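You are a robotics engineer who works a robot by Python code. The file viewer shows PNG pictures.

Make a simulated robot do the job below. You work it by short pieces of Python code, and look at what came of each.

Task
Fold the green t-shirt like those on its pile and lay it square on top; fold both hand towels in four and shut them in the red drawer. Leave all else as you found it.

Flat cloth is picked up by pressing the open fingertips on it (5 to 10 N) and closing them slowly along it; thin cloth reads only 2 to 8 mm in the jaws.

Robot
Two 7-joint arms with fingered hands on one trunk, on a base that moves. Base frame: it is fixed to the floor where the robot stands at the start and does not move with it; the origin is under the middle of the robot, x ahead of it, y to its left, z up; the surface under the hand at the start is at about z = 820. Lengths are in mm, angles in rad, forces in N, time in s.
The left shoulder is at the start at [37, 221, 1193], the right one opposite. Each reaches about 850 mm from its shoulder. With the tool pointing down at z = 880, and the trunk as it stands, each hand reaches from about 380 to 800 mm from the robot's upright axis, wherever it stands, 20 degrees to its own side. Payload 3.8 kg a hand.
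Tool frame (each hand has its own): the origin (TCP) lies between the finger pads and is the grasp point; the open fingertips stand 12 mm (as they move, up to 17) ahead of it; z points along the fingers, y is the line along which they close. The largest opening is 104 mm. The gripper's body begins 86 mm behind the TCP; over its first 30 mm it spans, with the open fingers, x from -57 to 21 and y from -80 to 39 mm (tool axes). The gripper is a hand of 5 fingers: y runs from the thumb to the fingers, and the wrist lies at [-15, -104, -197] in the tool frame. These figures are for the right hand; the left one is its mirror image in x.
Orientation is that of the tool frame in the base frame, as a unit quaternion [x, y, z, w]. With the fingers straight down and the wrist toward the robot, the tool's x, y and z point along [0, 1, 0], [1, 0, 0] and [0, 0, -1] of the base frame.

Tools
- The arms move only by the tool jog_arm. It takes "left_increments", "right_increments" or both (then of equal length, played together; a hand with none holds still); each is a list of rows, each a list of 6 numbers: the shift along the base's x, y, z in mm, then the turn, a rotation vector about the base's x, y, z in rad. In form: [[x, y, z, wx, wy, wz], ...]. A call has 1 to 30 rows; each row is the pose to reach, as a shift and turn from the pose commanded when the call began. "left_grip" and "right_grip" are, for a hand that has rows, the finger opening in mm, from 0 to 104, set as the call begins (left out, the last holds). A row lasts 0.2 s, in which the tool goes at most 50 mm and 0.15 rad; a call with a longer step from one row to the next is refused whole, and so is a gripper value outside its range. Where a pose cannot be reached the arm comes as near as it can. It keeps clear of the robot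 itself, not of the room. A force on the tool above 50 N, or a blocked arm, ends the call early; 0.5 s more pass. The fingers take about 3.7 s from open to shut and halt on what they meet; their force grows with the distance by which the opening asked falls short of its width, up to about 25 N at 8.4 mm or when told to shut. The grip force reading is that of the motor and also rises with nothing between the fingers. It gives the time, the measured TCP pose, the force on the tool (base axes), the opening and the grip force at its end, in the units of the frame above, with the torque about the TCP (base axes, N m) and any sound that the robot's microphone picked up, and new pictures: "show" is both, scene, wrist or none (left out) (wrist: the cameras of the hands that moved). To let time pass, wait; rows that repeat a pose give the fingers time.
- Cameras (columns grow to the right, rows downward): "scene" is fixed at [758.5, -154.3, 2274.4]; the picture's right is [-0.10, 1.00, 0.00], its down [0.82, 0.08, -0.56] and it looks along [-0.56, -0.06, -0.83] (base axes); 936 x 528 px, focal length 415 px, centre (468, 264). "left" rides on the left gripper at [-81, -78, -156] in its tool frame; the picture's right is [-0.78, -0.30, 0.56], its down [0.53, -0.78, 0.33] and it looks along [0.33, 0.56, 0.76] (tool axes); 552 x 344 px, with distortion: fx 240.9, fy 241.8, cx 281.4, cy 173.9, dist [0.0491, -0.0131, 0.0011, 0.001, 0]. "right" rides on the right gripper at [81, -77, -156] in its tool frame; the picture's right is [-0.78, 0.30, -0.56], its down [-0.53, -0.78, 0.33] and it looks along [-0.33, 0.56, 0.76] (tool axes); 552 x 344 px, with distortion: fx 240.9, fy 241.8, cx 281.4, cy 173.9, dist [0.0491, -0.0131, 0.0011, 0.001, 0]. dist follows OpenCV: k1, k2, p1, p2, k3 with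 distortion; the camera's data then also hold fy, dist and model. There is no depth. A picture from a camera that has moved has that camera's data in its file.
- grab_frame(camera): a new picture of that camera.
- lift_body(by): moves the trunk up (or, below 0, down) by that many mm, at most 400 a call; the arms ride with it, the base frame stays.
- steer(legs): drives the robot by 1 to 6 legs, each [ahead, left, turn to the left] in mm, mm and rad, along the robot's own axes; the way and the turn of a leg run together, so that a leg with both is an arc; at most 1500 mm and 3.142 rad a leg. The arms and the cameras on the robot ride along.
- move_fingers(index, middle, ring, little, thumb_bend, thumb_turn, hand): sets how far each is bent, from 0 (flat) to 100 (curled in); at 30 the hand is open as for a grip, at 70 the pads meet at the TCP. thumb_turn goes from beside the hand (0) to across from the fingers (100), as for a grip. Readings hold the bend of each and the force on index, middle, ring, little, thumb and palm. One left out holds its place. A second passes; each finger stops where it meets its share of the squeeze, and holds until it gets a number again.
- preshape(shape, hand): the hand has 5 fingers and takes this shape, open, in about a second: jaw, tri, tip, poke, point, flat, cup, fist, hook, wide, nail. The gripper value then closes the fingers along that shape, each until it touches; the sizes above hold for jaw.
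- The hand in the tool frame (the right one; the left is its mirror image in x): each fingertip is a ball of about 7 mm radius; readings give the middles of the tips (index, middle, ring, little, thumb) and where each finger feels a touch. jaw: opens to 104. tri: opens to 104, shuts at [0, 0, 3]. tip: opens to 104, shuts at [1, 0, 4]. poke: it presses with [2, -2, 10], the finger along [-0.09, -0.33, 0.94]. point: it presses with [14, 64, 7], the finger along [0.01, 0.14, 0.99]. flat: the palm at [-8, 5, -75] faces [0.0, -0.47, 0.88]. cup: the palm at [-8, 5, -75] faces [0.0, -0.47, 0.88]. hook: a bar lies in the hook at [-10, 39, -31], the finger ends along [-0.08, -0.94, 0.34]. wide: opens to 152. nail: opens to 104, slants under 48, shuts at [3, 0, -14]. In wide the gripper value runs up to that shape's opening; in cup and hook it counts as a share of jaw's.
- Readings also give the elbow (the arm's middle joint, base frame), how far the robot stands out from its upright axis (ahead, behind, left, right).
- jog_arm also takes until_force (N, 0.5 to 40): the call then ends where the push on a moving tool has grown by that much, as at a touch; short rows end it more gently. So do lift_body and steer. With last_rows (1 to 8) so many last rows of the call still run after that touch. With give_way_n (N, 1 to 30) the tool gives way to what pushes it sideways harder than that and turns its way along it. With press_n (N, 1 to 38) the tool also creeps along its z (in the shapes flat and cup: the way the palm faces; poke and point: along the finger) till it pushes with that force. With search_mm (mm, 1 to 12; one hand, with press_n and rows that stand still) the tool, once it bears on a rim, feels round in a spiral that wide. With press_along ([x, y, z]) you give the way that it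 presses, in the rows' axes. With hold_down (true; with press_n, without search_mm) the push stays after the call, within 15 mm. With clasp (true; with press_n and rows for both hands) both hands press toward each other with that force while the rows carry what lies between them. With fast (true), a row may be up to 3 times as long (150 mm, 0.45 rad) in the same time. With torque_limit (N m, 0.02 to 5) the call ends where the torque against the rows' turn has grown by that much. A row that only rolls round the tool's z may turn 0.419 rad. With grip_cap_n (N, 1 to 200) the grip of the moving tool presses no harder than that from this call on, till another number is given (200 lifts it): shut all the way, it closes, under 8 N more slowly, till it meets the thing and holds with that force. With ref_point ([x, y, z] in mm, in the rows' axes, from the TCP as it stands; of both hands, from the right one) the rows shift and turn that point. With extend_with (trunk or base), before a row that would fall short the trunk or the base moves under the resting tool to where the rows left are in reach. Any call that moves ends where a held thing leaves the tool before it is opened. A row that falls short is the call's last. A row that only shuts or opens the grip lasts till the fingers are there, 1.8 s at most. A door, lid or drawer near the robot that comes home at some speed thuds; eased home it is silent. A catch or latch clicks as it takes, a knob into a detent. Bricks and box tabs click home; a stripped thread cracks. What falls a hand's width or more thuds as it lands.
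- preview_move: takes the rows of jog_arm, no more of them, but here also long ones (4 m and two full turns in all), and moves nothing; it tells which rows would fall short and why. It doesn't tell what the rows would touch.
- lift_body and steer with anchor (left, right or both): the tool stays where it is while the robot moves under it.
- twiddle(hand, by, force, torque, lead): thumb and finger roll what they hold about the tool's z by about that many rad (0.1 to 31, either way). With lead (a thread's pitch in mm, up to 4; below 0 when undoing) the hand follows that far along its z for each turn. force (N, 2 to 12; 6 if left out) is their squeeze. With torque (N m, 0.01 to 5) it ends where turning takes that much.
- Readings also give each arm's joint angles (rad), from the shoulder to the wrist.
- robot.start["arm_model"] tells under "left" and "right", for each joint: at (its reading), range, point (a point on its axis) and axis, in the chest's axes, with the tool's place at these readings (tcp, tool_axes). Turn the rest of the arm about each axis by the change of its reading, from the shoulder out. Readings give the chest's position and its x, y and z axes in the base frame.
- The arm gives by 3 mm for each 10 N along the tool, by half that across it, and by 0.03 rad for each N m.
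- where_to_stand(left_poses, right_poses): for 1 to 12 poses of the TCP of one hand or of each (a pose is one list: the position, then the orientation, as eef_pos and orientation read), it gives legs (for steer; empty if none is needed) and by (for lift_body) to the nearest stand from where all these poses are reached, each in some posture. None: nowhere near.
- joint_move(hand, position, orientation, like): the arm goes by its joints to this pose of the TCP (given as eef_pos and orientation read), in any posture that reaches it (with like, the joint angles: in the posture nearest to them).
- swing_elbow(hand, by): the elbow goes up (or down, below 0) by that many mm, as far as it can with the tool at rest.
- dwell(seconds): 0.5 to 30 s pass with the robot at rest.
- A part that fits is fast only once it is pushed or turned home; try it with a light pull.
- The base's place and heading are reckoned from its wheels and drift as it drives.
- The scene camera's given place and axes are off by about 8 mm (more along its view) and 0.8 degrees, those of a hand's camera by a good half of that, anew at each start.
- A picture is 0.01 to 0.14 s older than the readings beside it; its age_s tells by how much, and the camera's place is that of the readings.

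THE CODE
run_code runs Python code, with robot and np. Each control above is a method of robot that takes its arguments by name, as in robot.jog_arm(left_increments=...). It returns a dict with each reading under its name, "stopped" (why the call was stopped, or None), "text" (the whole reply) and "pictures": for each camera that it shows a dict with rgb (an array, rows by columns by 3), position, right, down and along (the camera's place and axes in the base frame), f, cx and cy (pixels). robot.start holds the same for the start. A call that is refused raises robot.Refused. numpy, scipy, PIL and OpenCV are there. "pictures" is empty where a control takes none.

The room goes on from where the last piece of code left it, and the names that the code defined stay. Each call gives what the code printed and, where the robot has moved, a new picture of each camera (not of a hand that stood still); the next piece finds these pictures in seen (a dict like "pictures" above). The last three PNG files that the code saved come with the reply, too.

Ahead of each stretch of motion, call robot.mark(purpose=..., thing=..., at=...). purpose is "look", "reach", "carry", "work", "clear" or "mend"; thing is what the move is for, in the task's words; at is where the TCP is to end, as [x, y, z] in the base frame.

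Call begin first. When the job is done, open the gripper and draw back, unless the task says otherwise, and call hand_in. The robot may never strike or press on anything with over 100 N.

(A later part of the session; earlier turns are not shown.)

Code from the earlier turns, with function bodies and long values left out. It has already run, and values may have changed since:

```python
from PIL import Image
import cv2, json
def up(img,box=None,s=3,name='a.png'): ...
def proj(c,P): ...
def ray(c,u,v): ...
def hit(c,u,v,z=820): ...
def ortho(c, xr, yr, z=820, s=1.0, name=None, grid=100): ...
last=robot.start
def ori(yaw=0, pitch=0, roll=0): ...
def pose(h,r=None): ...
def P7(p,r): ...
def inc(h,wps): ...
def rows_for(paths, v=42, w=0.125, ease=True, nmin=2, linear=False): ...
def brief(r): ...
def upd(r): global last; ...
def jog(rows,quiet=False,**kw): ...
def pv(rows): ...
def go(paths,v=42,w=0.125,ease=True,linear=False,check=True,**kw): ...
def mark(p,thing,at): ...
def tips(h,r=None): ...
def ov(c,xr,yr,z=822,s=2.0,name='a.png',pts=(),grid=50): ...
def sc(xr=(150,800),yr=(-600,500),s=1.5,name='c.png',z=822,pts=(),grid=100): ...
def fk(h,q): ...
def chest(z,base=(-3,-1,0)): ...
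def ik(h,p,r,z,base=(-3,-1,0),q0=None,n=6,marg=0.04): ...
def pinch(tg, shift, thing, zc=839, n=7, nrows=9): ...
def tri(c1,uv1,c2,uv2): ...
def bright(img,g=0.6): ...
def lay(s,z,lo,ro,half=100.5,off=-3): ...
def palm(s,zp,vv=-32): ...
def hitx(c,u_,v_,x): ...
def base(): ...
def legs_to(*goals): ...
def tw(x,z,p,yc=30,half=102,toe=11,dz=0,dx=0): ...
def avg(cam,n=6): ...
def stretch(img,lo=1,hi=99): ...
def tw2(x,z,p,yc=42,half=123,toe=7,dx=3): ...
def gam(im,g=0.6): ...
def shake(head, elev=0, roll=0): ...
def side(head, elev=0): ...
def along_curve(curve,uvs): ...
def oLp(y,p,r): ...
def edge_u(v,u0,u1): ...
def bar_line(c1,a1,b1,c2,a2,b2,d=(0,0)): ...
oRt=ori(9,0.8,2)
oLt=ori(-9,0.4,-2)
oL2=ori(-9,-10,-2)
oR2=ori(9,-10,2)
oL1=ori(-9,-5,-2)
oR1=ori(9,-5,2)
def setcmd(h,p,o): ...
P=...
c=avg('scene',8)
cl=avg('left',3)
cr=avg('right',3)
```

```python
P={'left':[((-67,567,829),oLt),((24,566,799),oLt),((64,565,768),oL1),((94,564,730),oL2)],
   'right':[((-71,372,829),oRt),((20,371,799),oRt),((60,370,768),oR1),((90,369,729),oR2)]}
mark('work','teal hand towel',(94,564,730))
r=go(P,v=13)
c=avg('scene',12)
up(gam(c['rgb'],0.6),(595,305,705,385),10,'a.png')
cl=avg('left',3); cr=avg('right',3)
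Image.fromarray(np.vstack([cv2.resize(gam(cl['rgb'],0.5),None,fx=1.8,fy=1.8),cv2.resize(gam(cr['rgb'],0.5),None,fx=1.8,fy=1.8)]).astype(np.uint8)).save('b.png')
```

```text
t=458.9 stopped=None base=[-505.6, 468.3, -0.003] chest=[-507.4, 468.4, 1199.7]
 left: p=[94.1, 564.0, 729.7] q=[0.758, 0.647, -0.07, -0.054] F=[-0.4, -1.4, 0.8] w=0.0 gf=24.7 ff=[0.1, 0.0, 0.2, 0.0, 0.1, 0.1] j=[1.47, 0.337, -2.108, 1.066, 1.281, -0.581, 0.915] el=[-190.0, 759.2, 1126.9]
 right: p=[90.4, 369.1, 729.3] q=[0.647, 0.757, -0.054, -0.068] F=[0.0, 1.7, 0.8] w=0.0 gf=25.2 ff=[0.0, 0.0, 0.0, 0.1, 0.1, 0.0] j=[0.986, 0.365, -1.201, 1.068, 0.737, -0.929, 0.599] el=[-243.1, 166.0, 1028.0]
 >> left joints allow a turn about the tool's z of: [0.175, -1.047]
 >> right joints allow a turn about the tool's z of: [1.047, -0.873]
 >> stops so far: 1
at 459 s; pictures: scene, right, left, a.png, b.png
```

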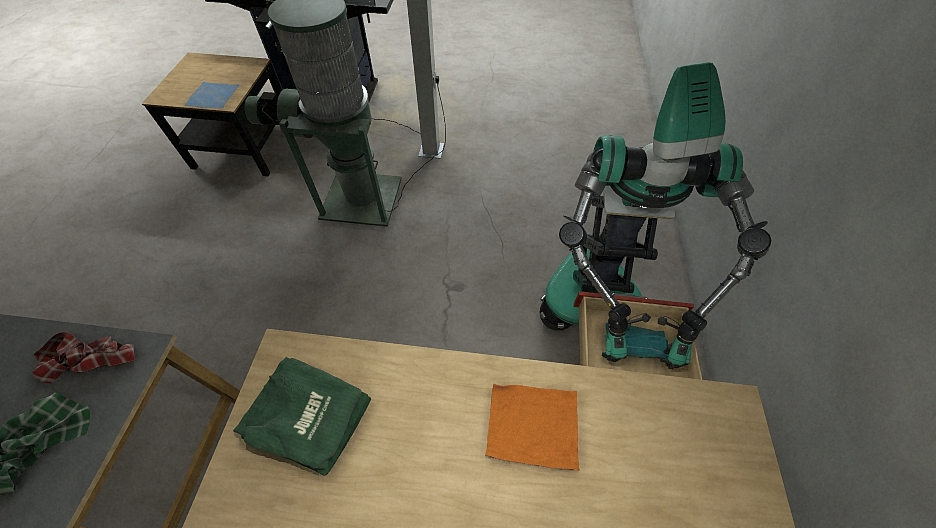

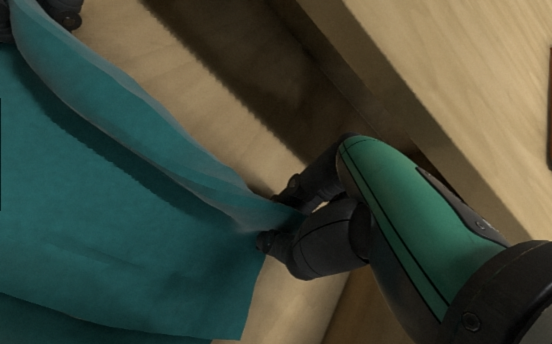

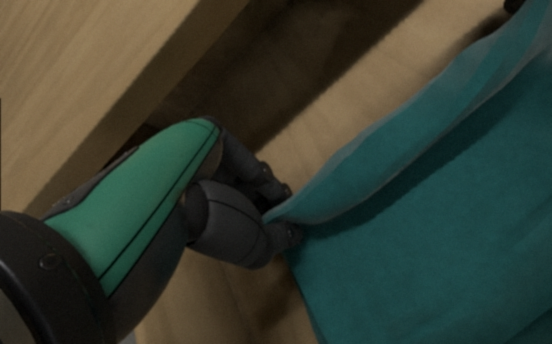

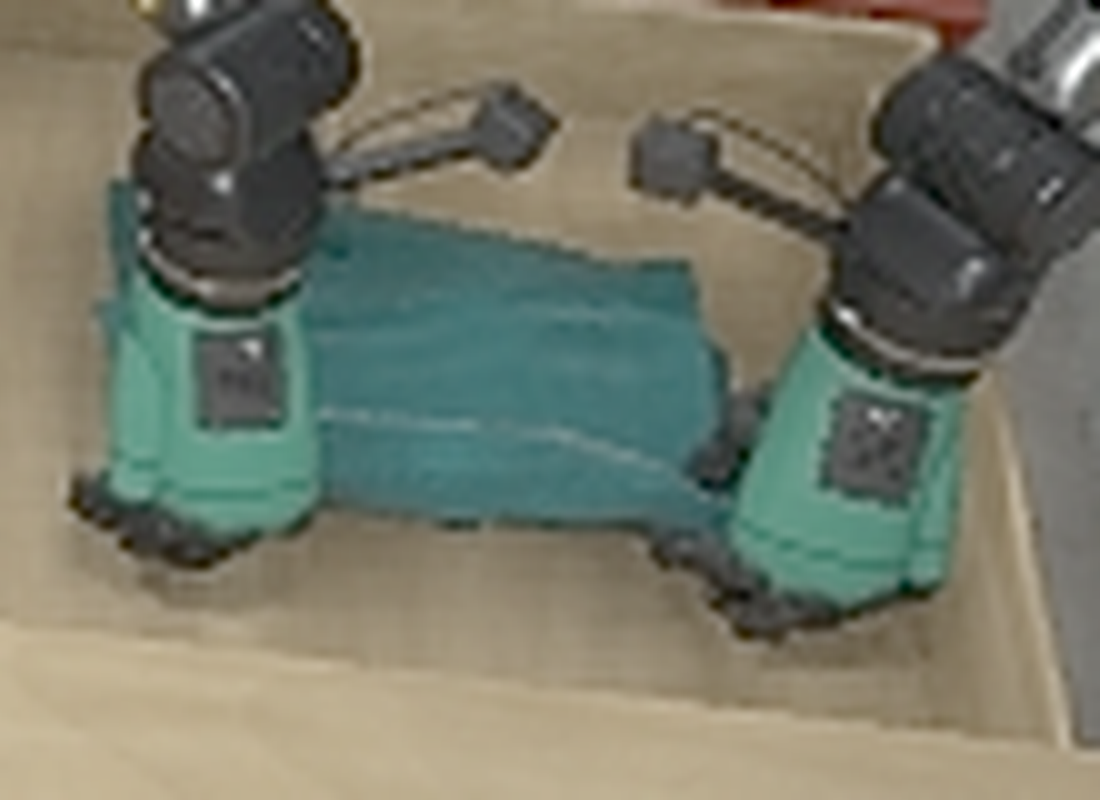

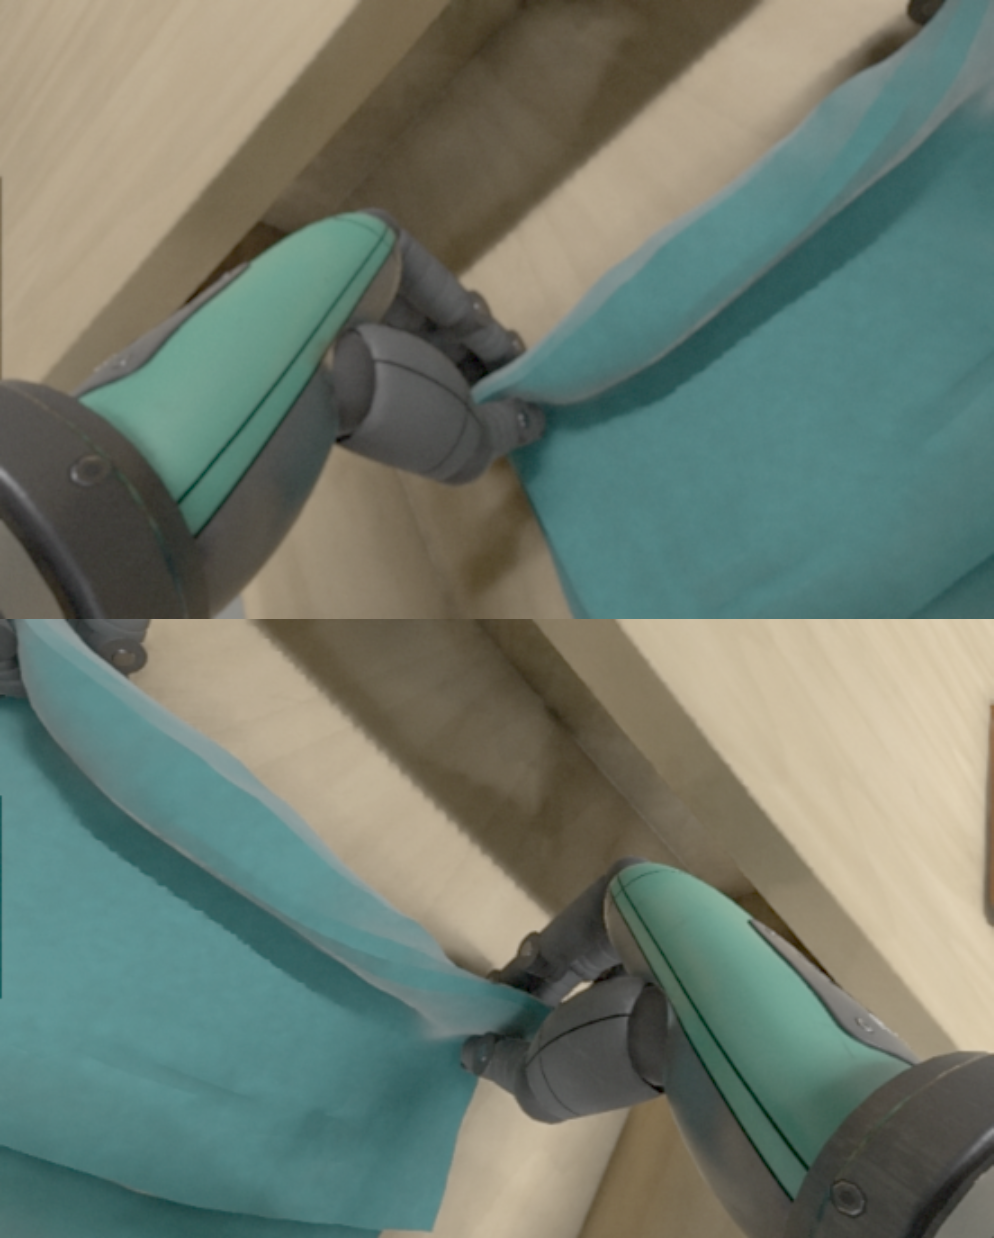

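```python
c=avg('scene',24)
cs=dict(c,rgb=gam(c['rgb'],0.6)); cs['cx']=c['cx']-4.3; cs['cy']=c['cy']-2.4
ov(cs,(-130,170),(300,680),710,2.8,'a.png')
g=c['rgb'].astype(float)
crop=g[315:372,598:685]
lum=crop[...,1]
lo,hi=np.percentile(lum[(crop[...,0]<0.6*crop[...,1])],[1,99.5])
im=np.clip((lum-lo)/(hi-lo),0,1)*255
Image.fromarray(cv2.resize(im.astype(np.uint8),None,fx=12,fy=12,interpolation=cv2.INTER_CUBIC)).save('b.png')
for z in (705,712,720):
    print(z,'R top corner',hit(cr,433/1.8+5.8,(1229-619)/1.8-0.4,z).round(),'R top hem left',hit(cr,0+5.8,(1147-619)/1.8-0.4,z).round(),'L hem',hit(cl,900/1.8-4.1,610/1.8+5.3,z).round(),hit(cl,990/1.8-4.1,562/1.8+5.3,z).round())
print(tips('left')[[0,1,4]],tips('right')[[0,1,4]])
```

```text
705 R top corner [ 12. 334. 705.] R top hem left [-27. 470. 705.] L hem [-30. 505. 705.] [-30. 477. 705.]
712 R top corner [ 13. 337. 712.] R top hem left [-25. 469. 712.] L hem [-28. 505. 712.] [-28. 477. 712.]
720 R top corner [ 14. 342. 720.] R top hem left [-22. 467. 720.] L hem [-25. 504. 720.] [-25. 478. 720.]
[[ 96.3010151  555.87484288 724.60418266]
 [100.17781684 576.4420592  724.74567812]
 [ 78.45420559 566.16441769 730.54522977]] [[ 90.31356048 376.50015412 725.60537591]
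 [ 92.05007056 357.70207466 723.55678094]
 [ 73.76979718 368.48495814 728.25689043]]
at 459 s; pictures: a.png, b.png
```

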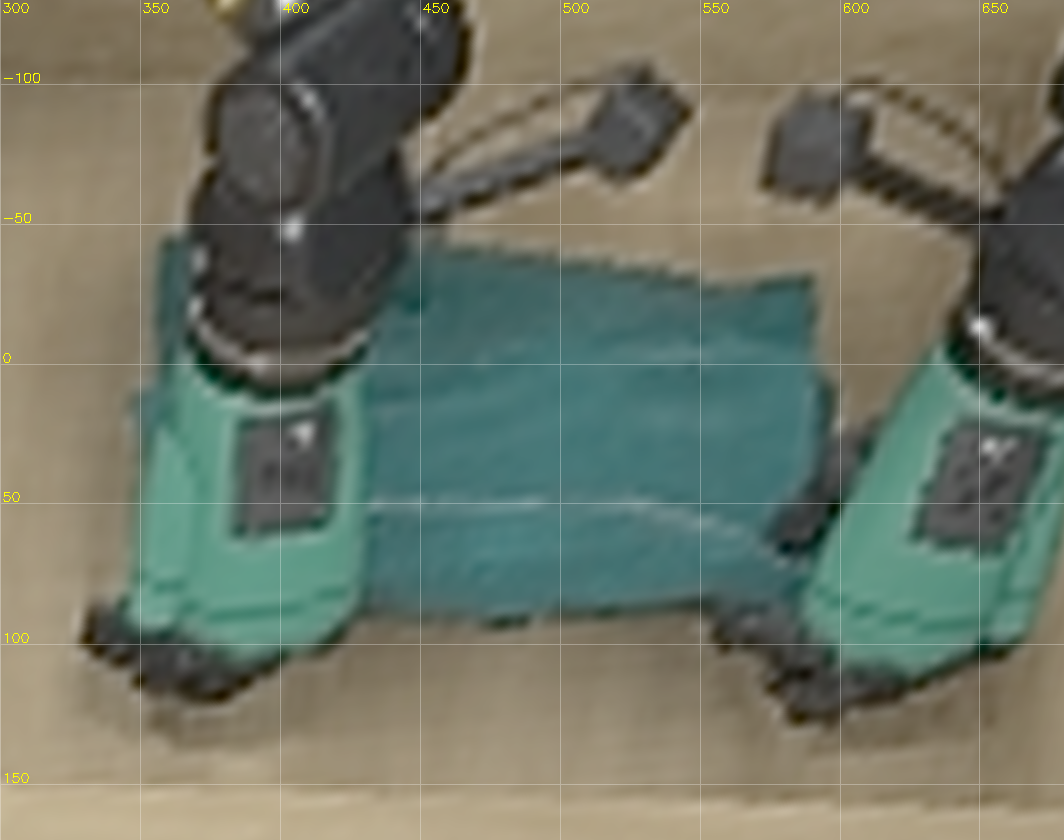

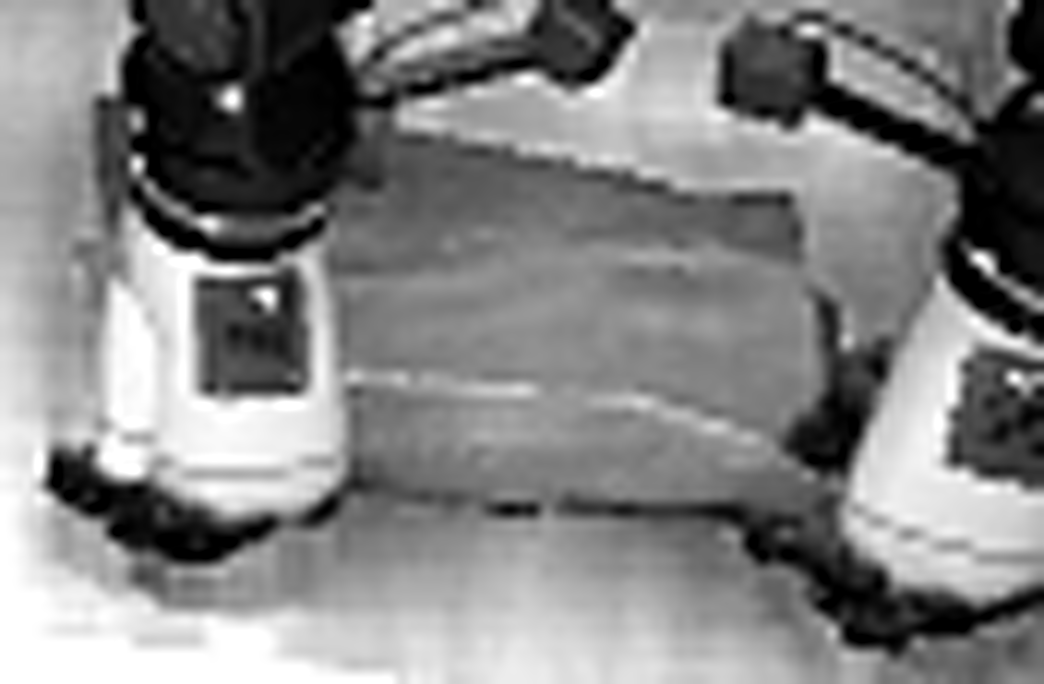

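```python
def relrows(h,steps,yaw,roll):
    p,_=pose(h)
    return inc(h,[(p+[dx,0,dz],ori(yaw,pt,roll)) for dx,dz,pt in steps])
steps=[(1,-2,-10),(3,-3,-10),(9,-3,-9),(19,-2,-7),(30,0,-4),(38,6,-1),(40,18,2),(38,34,3)]
rows={'left':relrows('left',steps,-9,-2),'right':relrows('right',steps,9,2)}
pv(rows)
mark('clear','teal hand towel',(132,564,764))
r=jog(rows,left_grip=32,right_grip=32)
def look(box=(595,305,705,385),g=0.5):
    global c,cl,cr
    c=avg('scene',12)
    up(gam(c['rgb'],0.6),box,int(1100/(box[2]-box[0])),'a.png')
    cl=avg('left',3); cr=avg('right',3)
    Image.fromarray(np.vstack([cv2.resize(gam(cl['rgb'],g),None,fx=1.8,fy=1.8),cv2.resize(gam(cr['rgb'],g),None,fx=1.8,fy=1.8)]).astype(np.uint8)).save('b.png')
look()
```

```text
8 rows: every row is in reach
t=461.0 stopped=None base=[-505.6, 468.3, -0.003] chest=[-507.2, 468.5, 1199.8]
 left: p=[133.1, 564.1, 764.7] q=[0.759, 0.651, 0.002, 0.033] F=[0.1, -0.3, -0.2] w=32.9 gf=0.1 ff=[0.1, 0.0, 0.1, 0.0, 0.0, 0.0] j=[1.511, 0.391, -2.114, 1.159, 0.859, -0.497, 1.29] el=[-191.0, 773.8, 1139.1]
 right: p=[128.5, 368.4, 762.7] q=[0.65, 0.76, 0.029, 0.003] F=[-0.3, 0.3, 0.3] w=32.9 gf=0.1 ff=[0.0, 0.1, 0.0, 0.0, 0.0, 0.0] j=[0.988, 0.421, -1.201, 1.159, 0.565, -0.791, 0.733] el=[-247.0, 150.9, 1032.0]
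 >> left joints allow a turn about the tool's z of: [0.175, -1.222]
 >> right joints allow a turn about the tool's z of: [1.222, -1.047]
 >> stops so far: 1
at 461 s; pictures: scene, right, left, a.png, b.png
```

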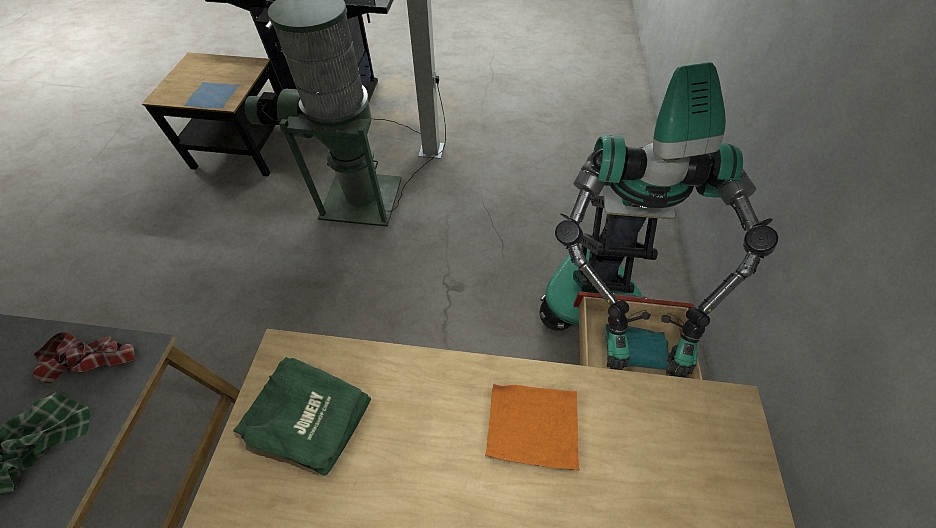

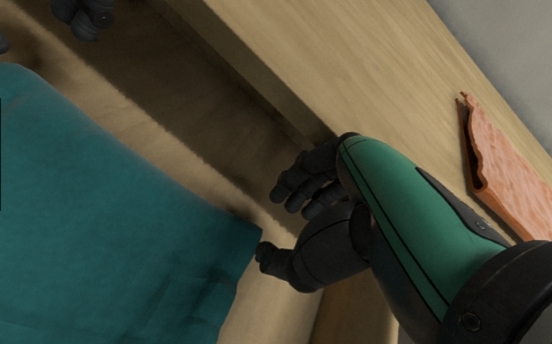

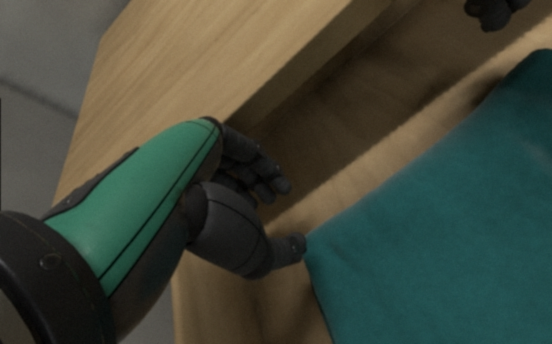

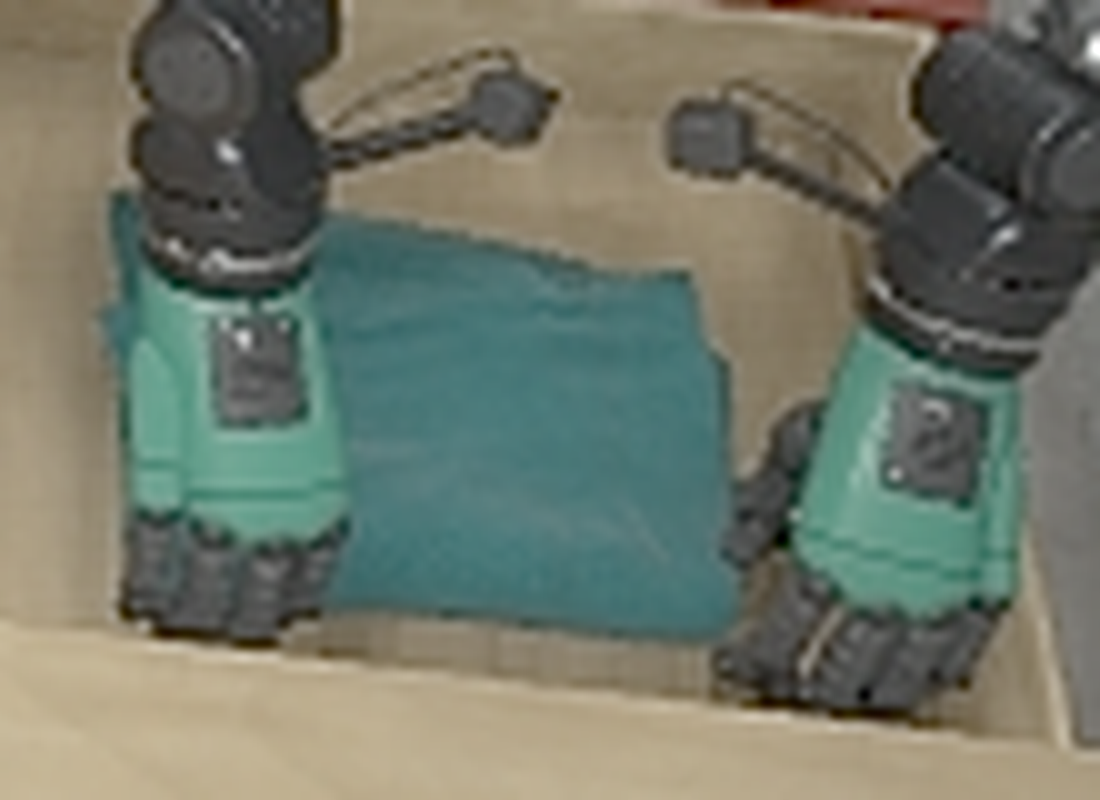

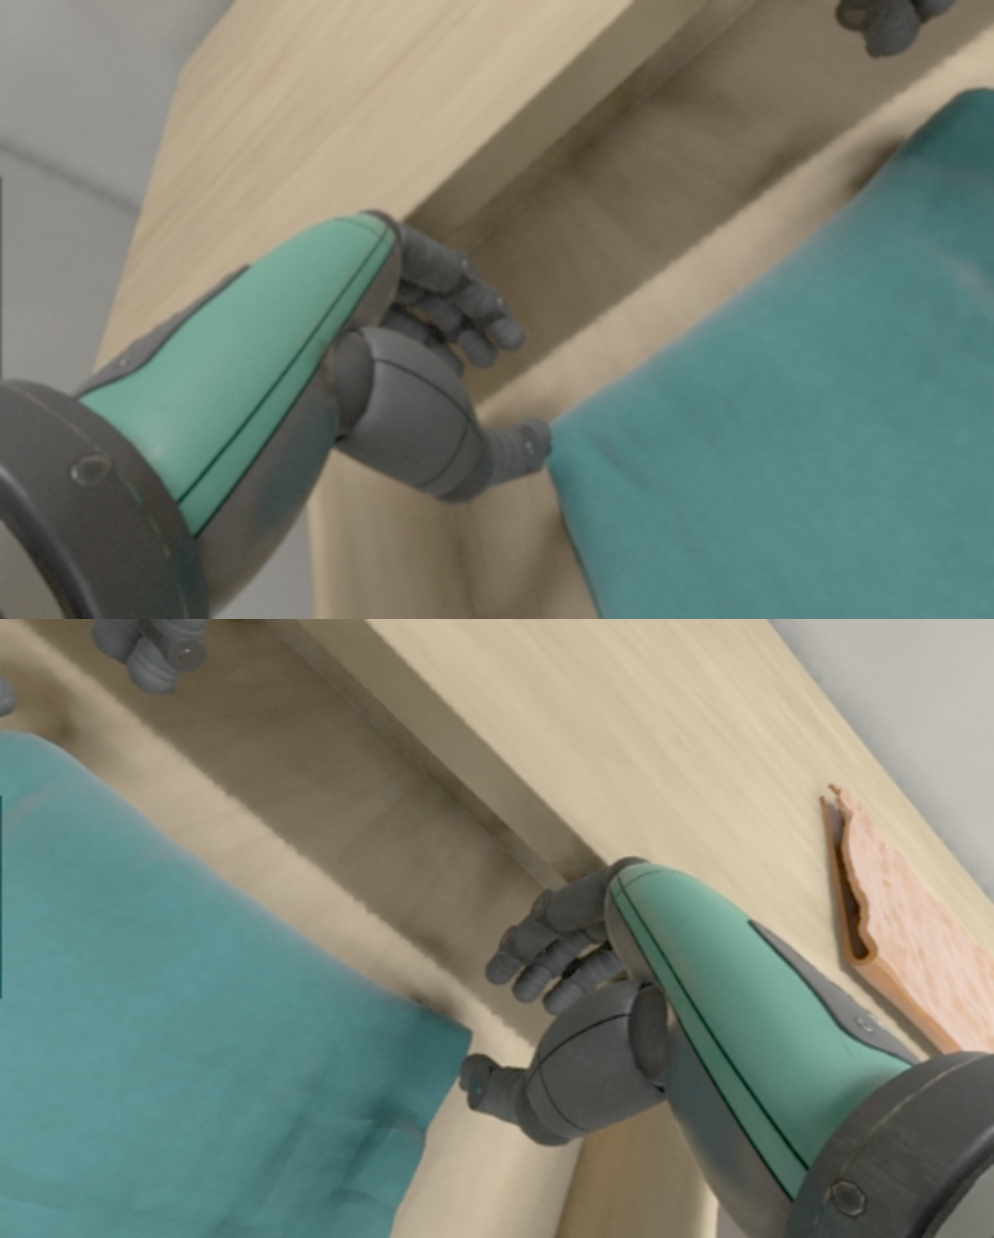

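```python
def corr(cam,d,g=0.6):
    k=dict(cam,rgb=gam(cam['rgb'],g)); k['cx']=cam['cx']-d[0]; k['cy']=cam['cy']-d[1]; return k
c=avg('scene',24)
a=ov(corr(c,(4.3,2.4)),(-100,190),(300,660),712,2.8,'a.png')
b1=ov(corr(cr,(5.8,-0.4),0.5),(-50,190),(300,660),718,2.4,None)
b2=ov(corr(cl,(-4.1,5.3),0.5),(-50,190),(300,660),718,2.4,None)
Image.fromarray(np.vstack([b1,b2])).save('b.png')
```

```text
at 461 s; pictures: a.png, b.png
```

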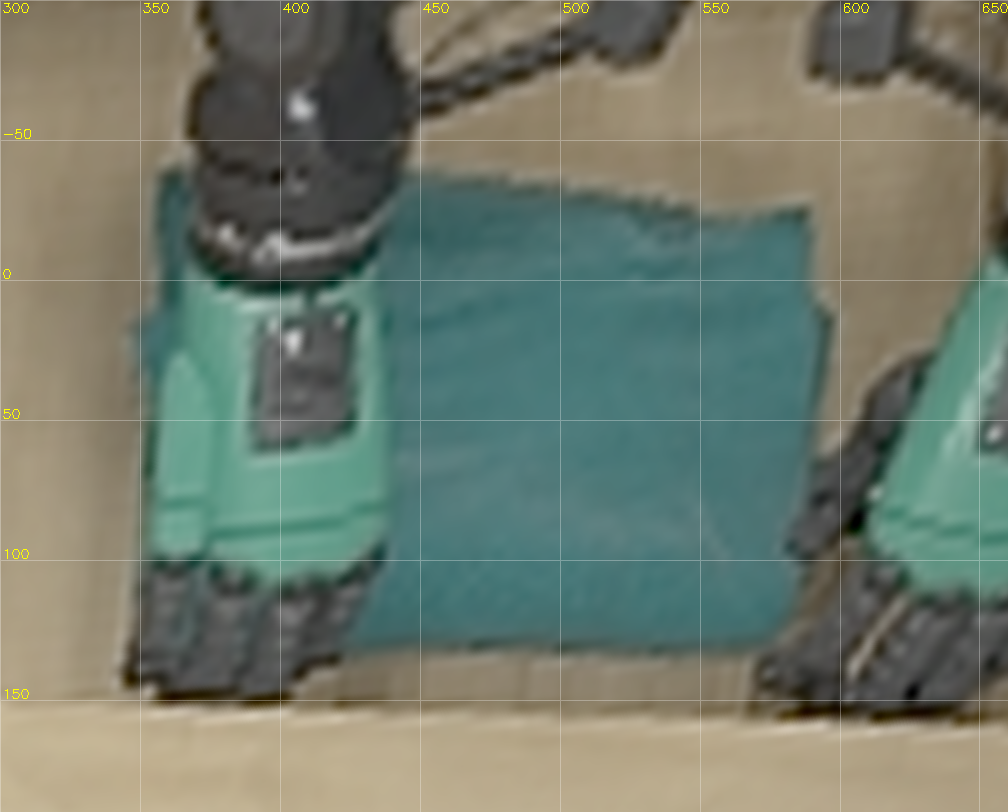

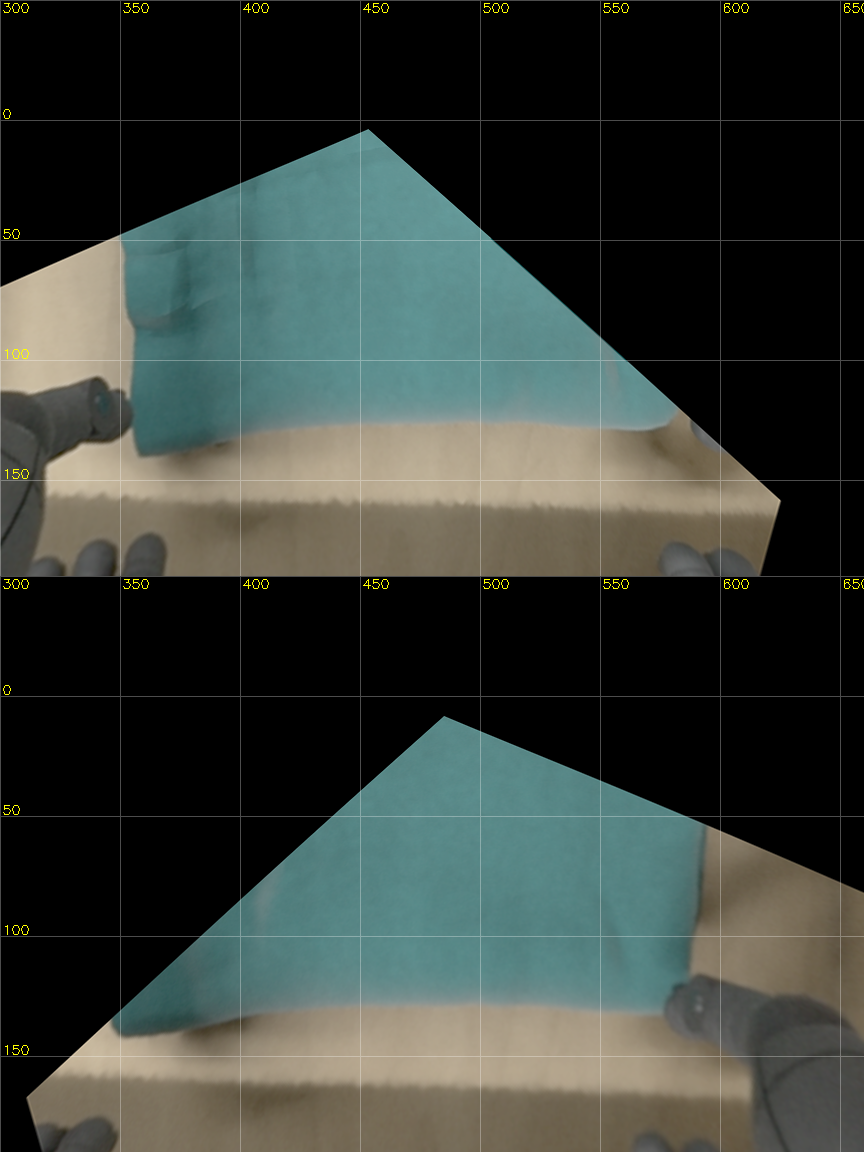

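```python
oD=ori(48,0.8,1)
P={'left':[((100,575,800),ori(-9,2,-2)),((50,610,880),ori(-5,0,0))],
   'right':[((100,372,772),ori(18,2,2)),((46,388,752),oD)]}
rows=rows_for(P,v=30); pv(rows)
mark('reach','teal hand towel',(46,388,752))
r=jog(rows,right_grip=42)
print(tips('right'))
look()
b1=ov(corr(cr,(5.8,-0.4),0.5),(-80,170),(290,560),716,3.6,'c.png',pts=tips('right')[[0,1,2,4]])
```

```text
8 rows: every row is in reach
t=463.0 stopped=None base=[-505.6, 468.3, -0.003] chest=[-507.3, 468.5, 1199.1]
 left: p=[48.7, 610.5, 879.1] q=[0.74, 0.673, 0.001, -0.001] F=[0.0, -0.2, 0.1] w=32.9 gf=0.0 ff=[0.0, 0.0, 0.0, 0.0, 0.0, 0.0] j=[1.847, 0.752, -2.143, 1.803, 0.89, -0.819, 1.342] el=[-235.1, 868.0, 1222.2]
 right: p=[46.3, 388.9, 752.6] q=[0.359, 0.933, 0.012, -0.005] F=[0.0, 0.3, 0.4] w=41.8 gf=0.1 ff=[0.0, 0.0, 0.1, 0.0, 0.0, 0.1] j=[0.99, 0.593, -1.304, 1.346, 1.187, -0.67, -0.171] el=[-264.1, 105.0, 1041.0]
 >> left joints allow a turn about the tool's z of: [0.524, -2.618]
 >> right joints allow a turn about the tool's z of: [2.443, -1.047]
 >> stops so far: 1
[[ 60.34528628 413.51200553 748.7284219 ]
 [ 73.65983949 402.28466453 748.92713481]
 [ 85.43182547 392.13012689 751.1555224 ]
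 [ 99.11016879 383.34060862 764.52179685]
 [ 26.62130522 367.95608926 748.76834571]]
at 463 s; pictures: scene, right, left, a.png, b.png, c.png
```

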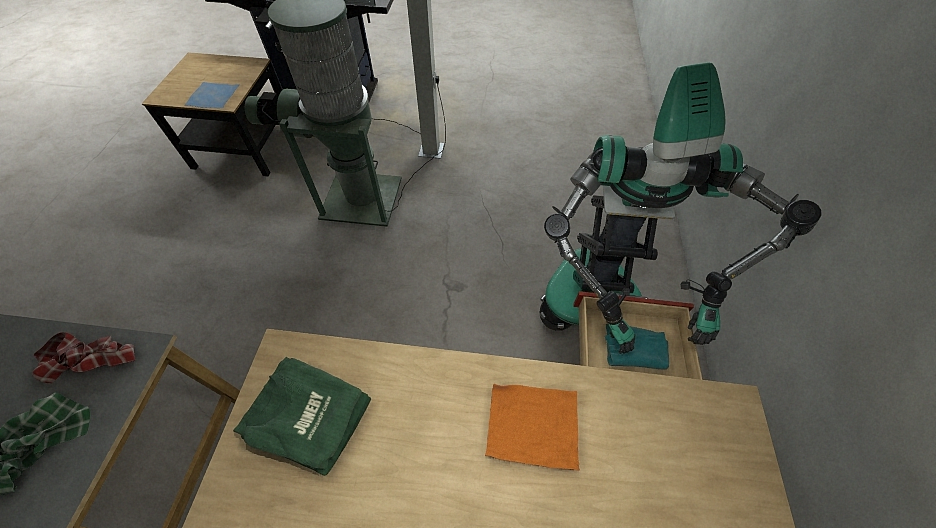

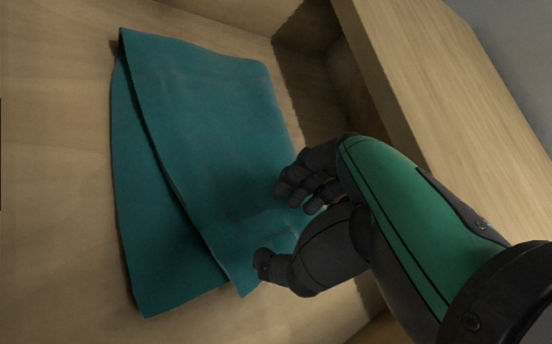

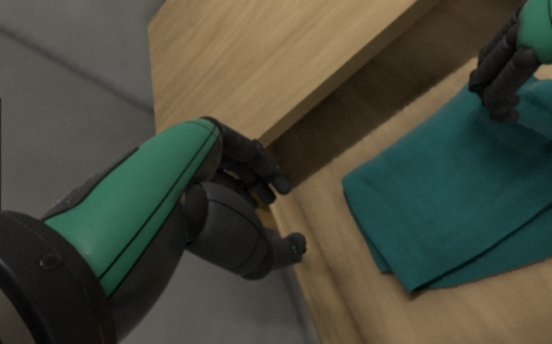

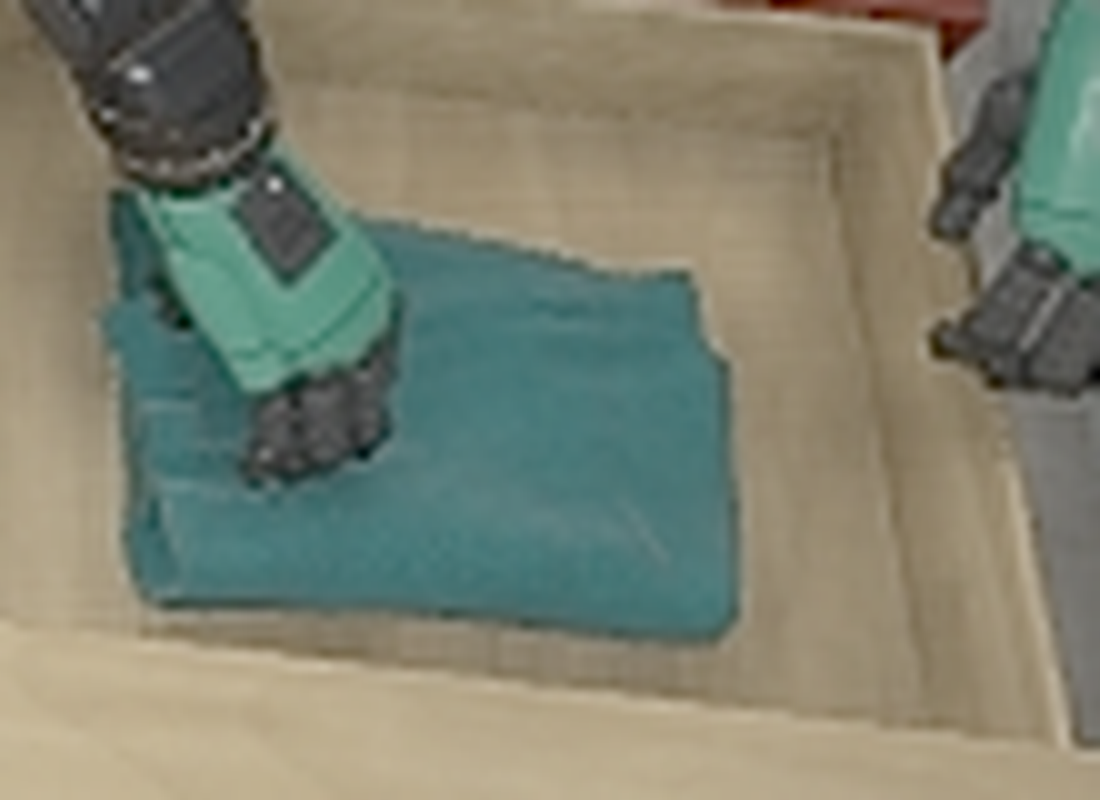

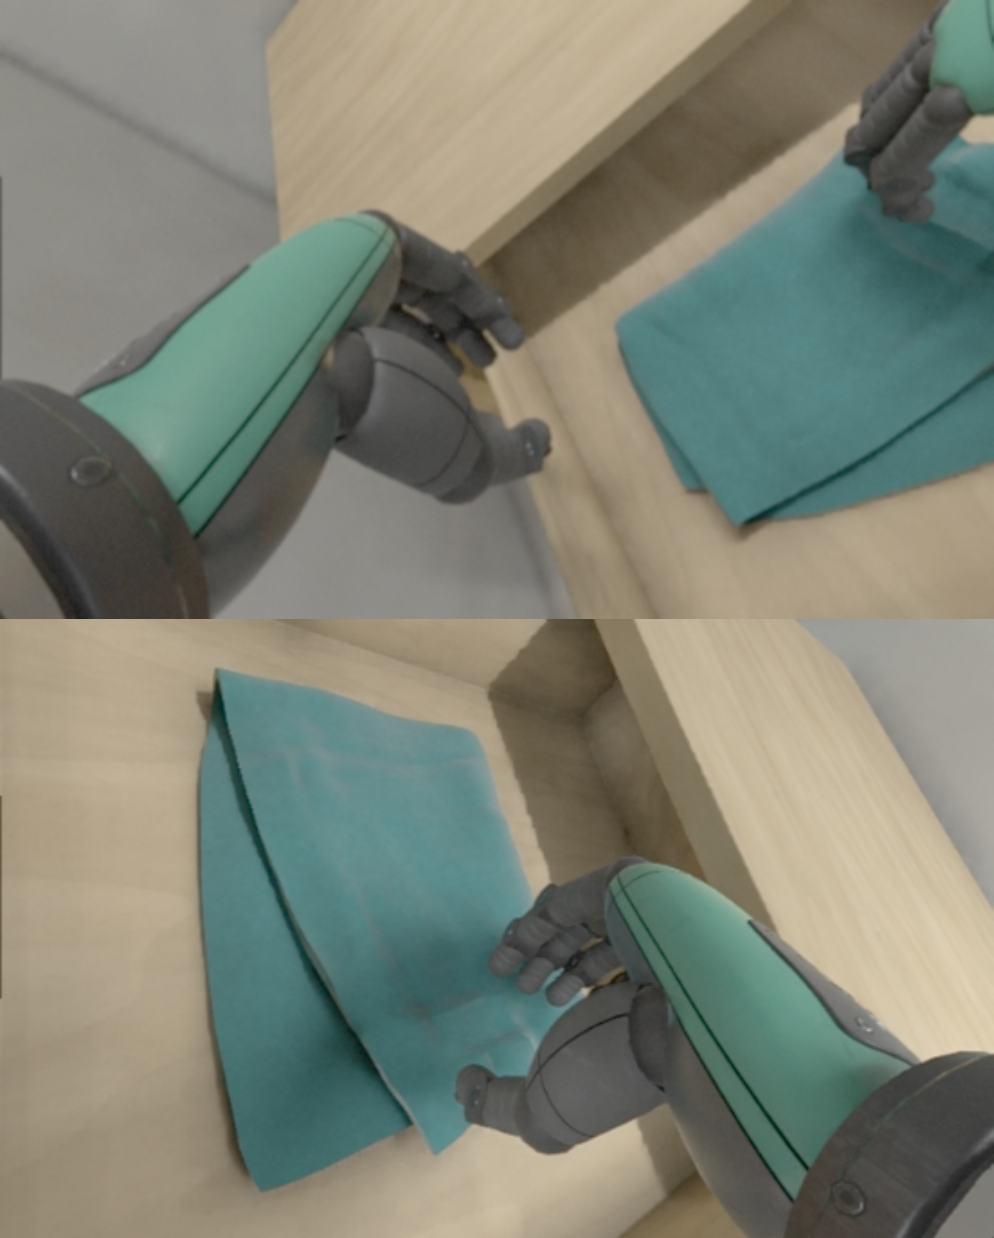

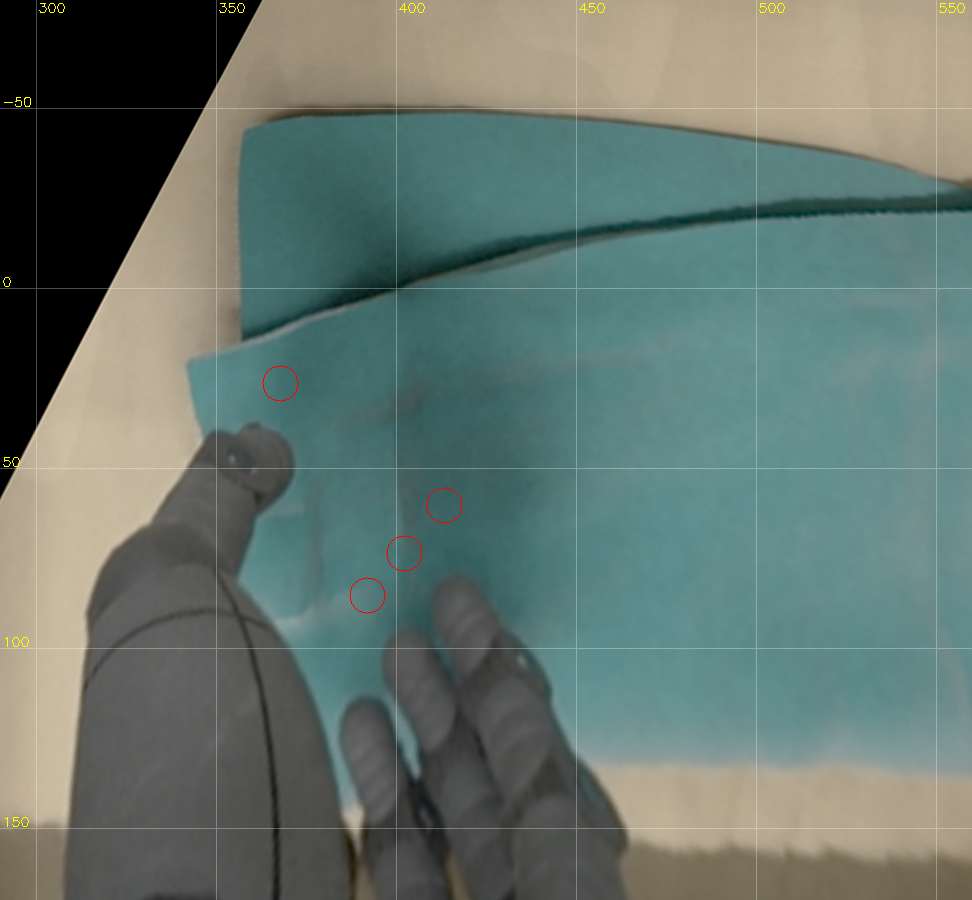

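```python
r=pinch({'right':((45,387,730),oD)},{'right':(0,0)},'teal hand towel',zc=728,n=7,nrows=8)
print(tips('right'))
look()
```

```text
right touch [44.8, 387.0, 721.5] [-0.3, -0.7, 3.9]
t=469.9 stopped=None base=[-505.6, 468.3, -0.003] chest=[-508.8, 468.3, 1200.2]
 left: p=[48.3, 610.3, 879.3] q=[0.74, 0.673, 0.001, 0.0] F=[-0.1, -0.1, 0.0] w=32.9 gf=0.0 ff=[0.1, 0.1, 0.0, 0.0, 0.0, 0.0] j=[1.843, 0.749, -2.145, 1.799, 0.89, -0.817, 1.344] el=[-235.0, 868.1, 1223.1]
 right: p=[44.2, 387.8, 720.4] q=[0.358, 0.934, 0.009, -0.006] F=[-1.3, 1.1, 7.4] w=0.0 gf=24.7 ff=[0.0, 0.1, 0.0, 0.0, 0.1, 0.1] j=[0.965, 0.546, -1.335, 1.243, 1.222, -0.607, -0.239] el=[-264.0, 117.9, 1032.9]
 >> right joints allow a turn about the tool's z of: [2.269, -0.873]
 >> stops so far: 1
[[ 43.66868145 394.80349957 716.14927131]
 [ 56.78149829 385.30111969 716.28642515]
 [ 65.33975498 369.76541813 718.91857627]
 [ 77.95282895 361.17726418 731.38027666]
 [ 36.54116128 378.47656753 716.63891021]]
at 470 s; pictures: scene, right, a.png, b.png
```

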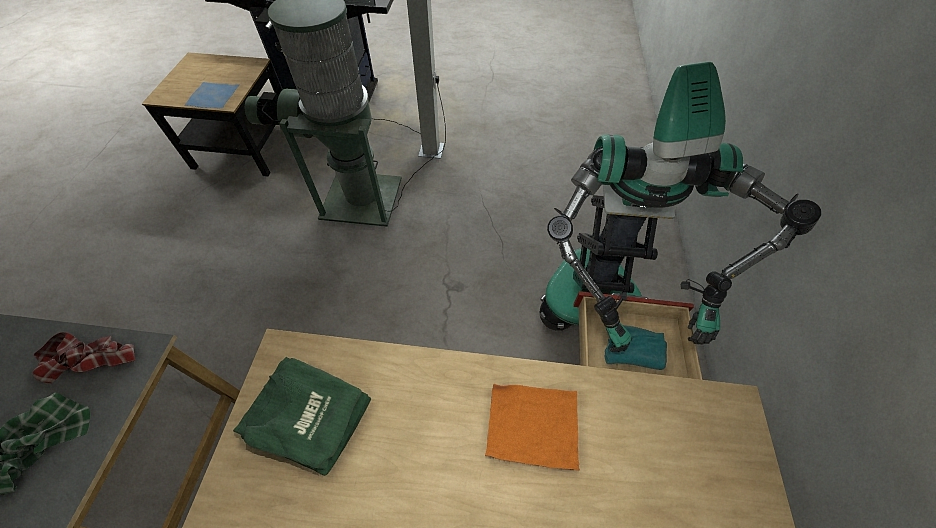

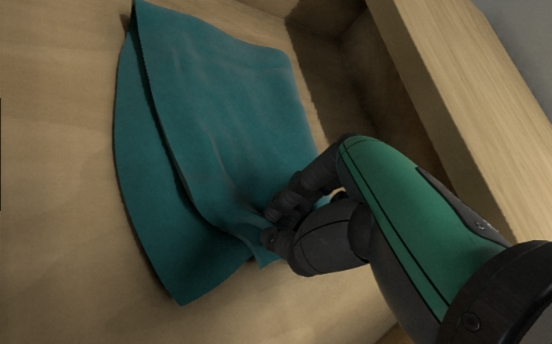

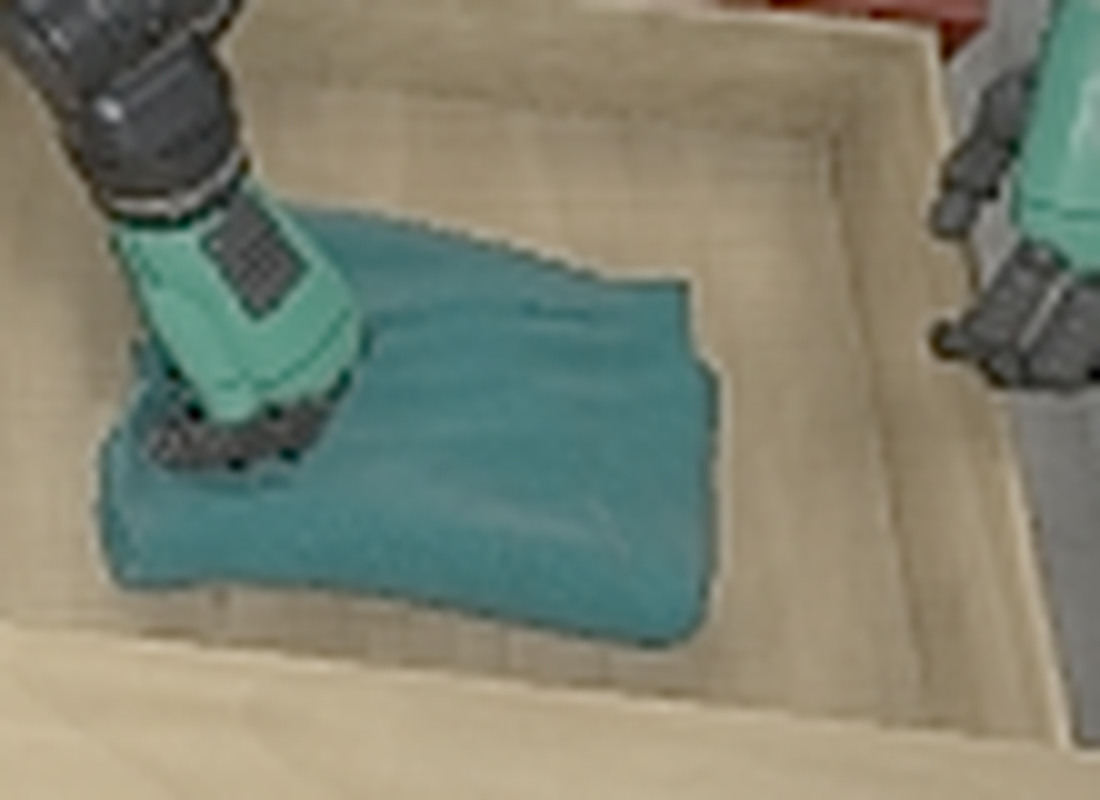

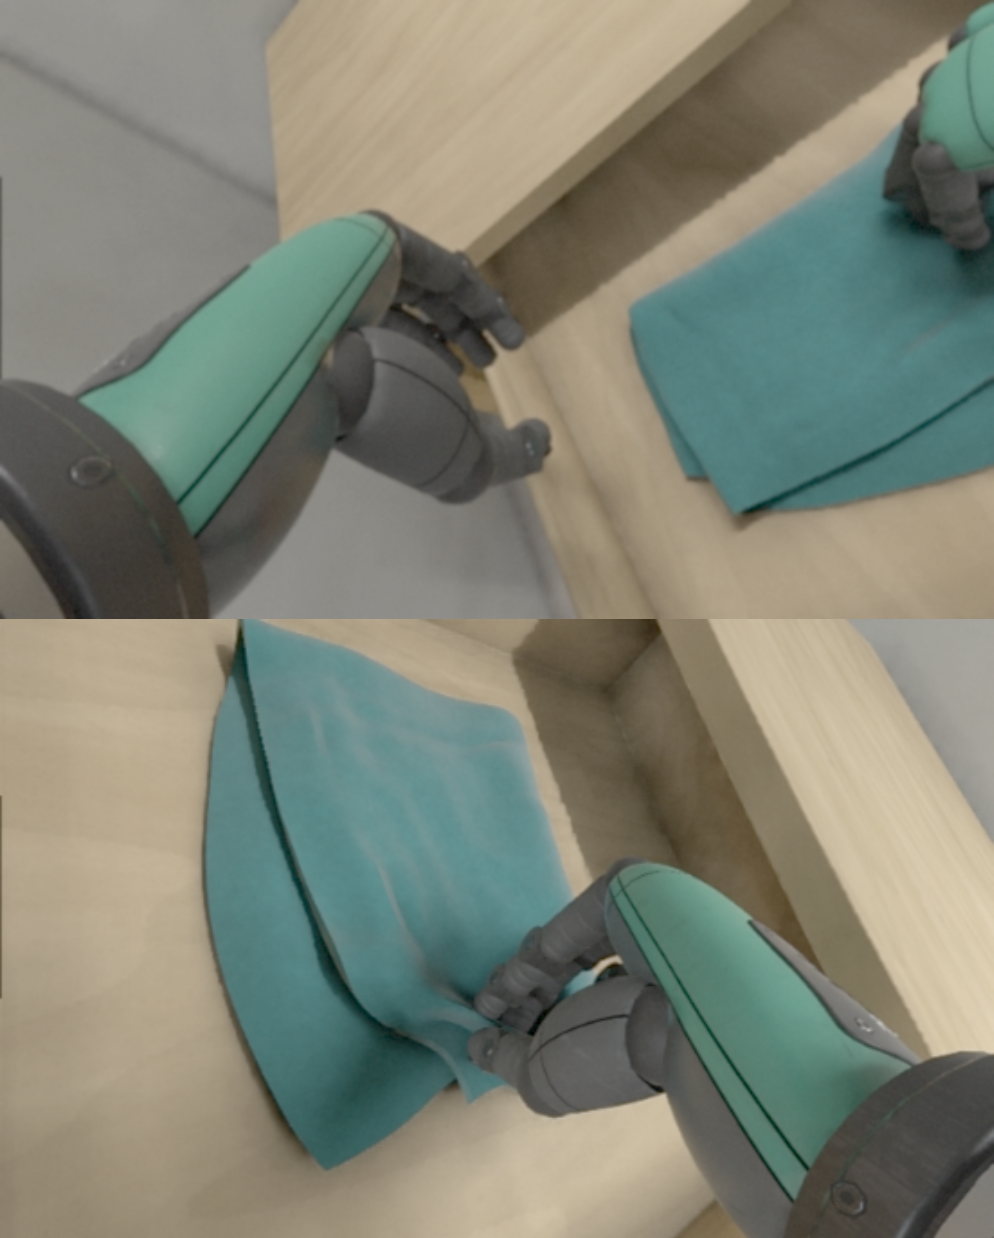

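```python
mark('mend','teal hand towel',(38,383,742))
go({'right':[((38,383,746),oD)]},v=9)
print(tips('right'))
look()
```

```text
t=471.2 stopped=None base=[-505.6, 468.3, -0.003] chest=[-507.5, 468.2, 1200.4]
 left: p=[49.0, 610.3, 879.0] q=[0.74, 0.673, 0.001, -0.001] F=[-0.1, 0.0, 0.0] w=32.9 gf=0.0 ff=[0.1, 0.0, 0.0, 0.0, 0.0, 0.0] j=[1.845, 0.75, -2.145, 1.799, 0.89, -0.817, 1.344] el=[-235.0, 868.1, 1223.1]
 right: p=[38.2, 381.8, 742.8] q=[0.358, 0.934, 0.009, -0.007] F=[0.1, 0.3, 0.5] w=0.0 gf=25.0 ff=[0.0, 0.1, 0.1, 0.0, 0.1, 0.0] j=[0.977, 0.613, -1.321, 1.354, 1.19, -0.648, -0.176] el=[-269.0, 99.8, 1041.1]
 >> right joints allow a turn about the tool's z of: [2.618, -1.047]
 >> stops so far: 1
[[ 37.66062579 388.80652936 738.55528307]
 [ 50.7738404  379.30429841 738.66115825]
 [ 59.33726498 363.76687713 741.26621096]
 [ 71.97372928 355.17004407 753.69819517]
 [ 30.5343149  372.47911817 739.04654375]]
at 471 s; pictures: scene, right, a.png, b.png
```

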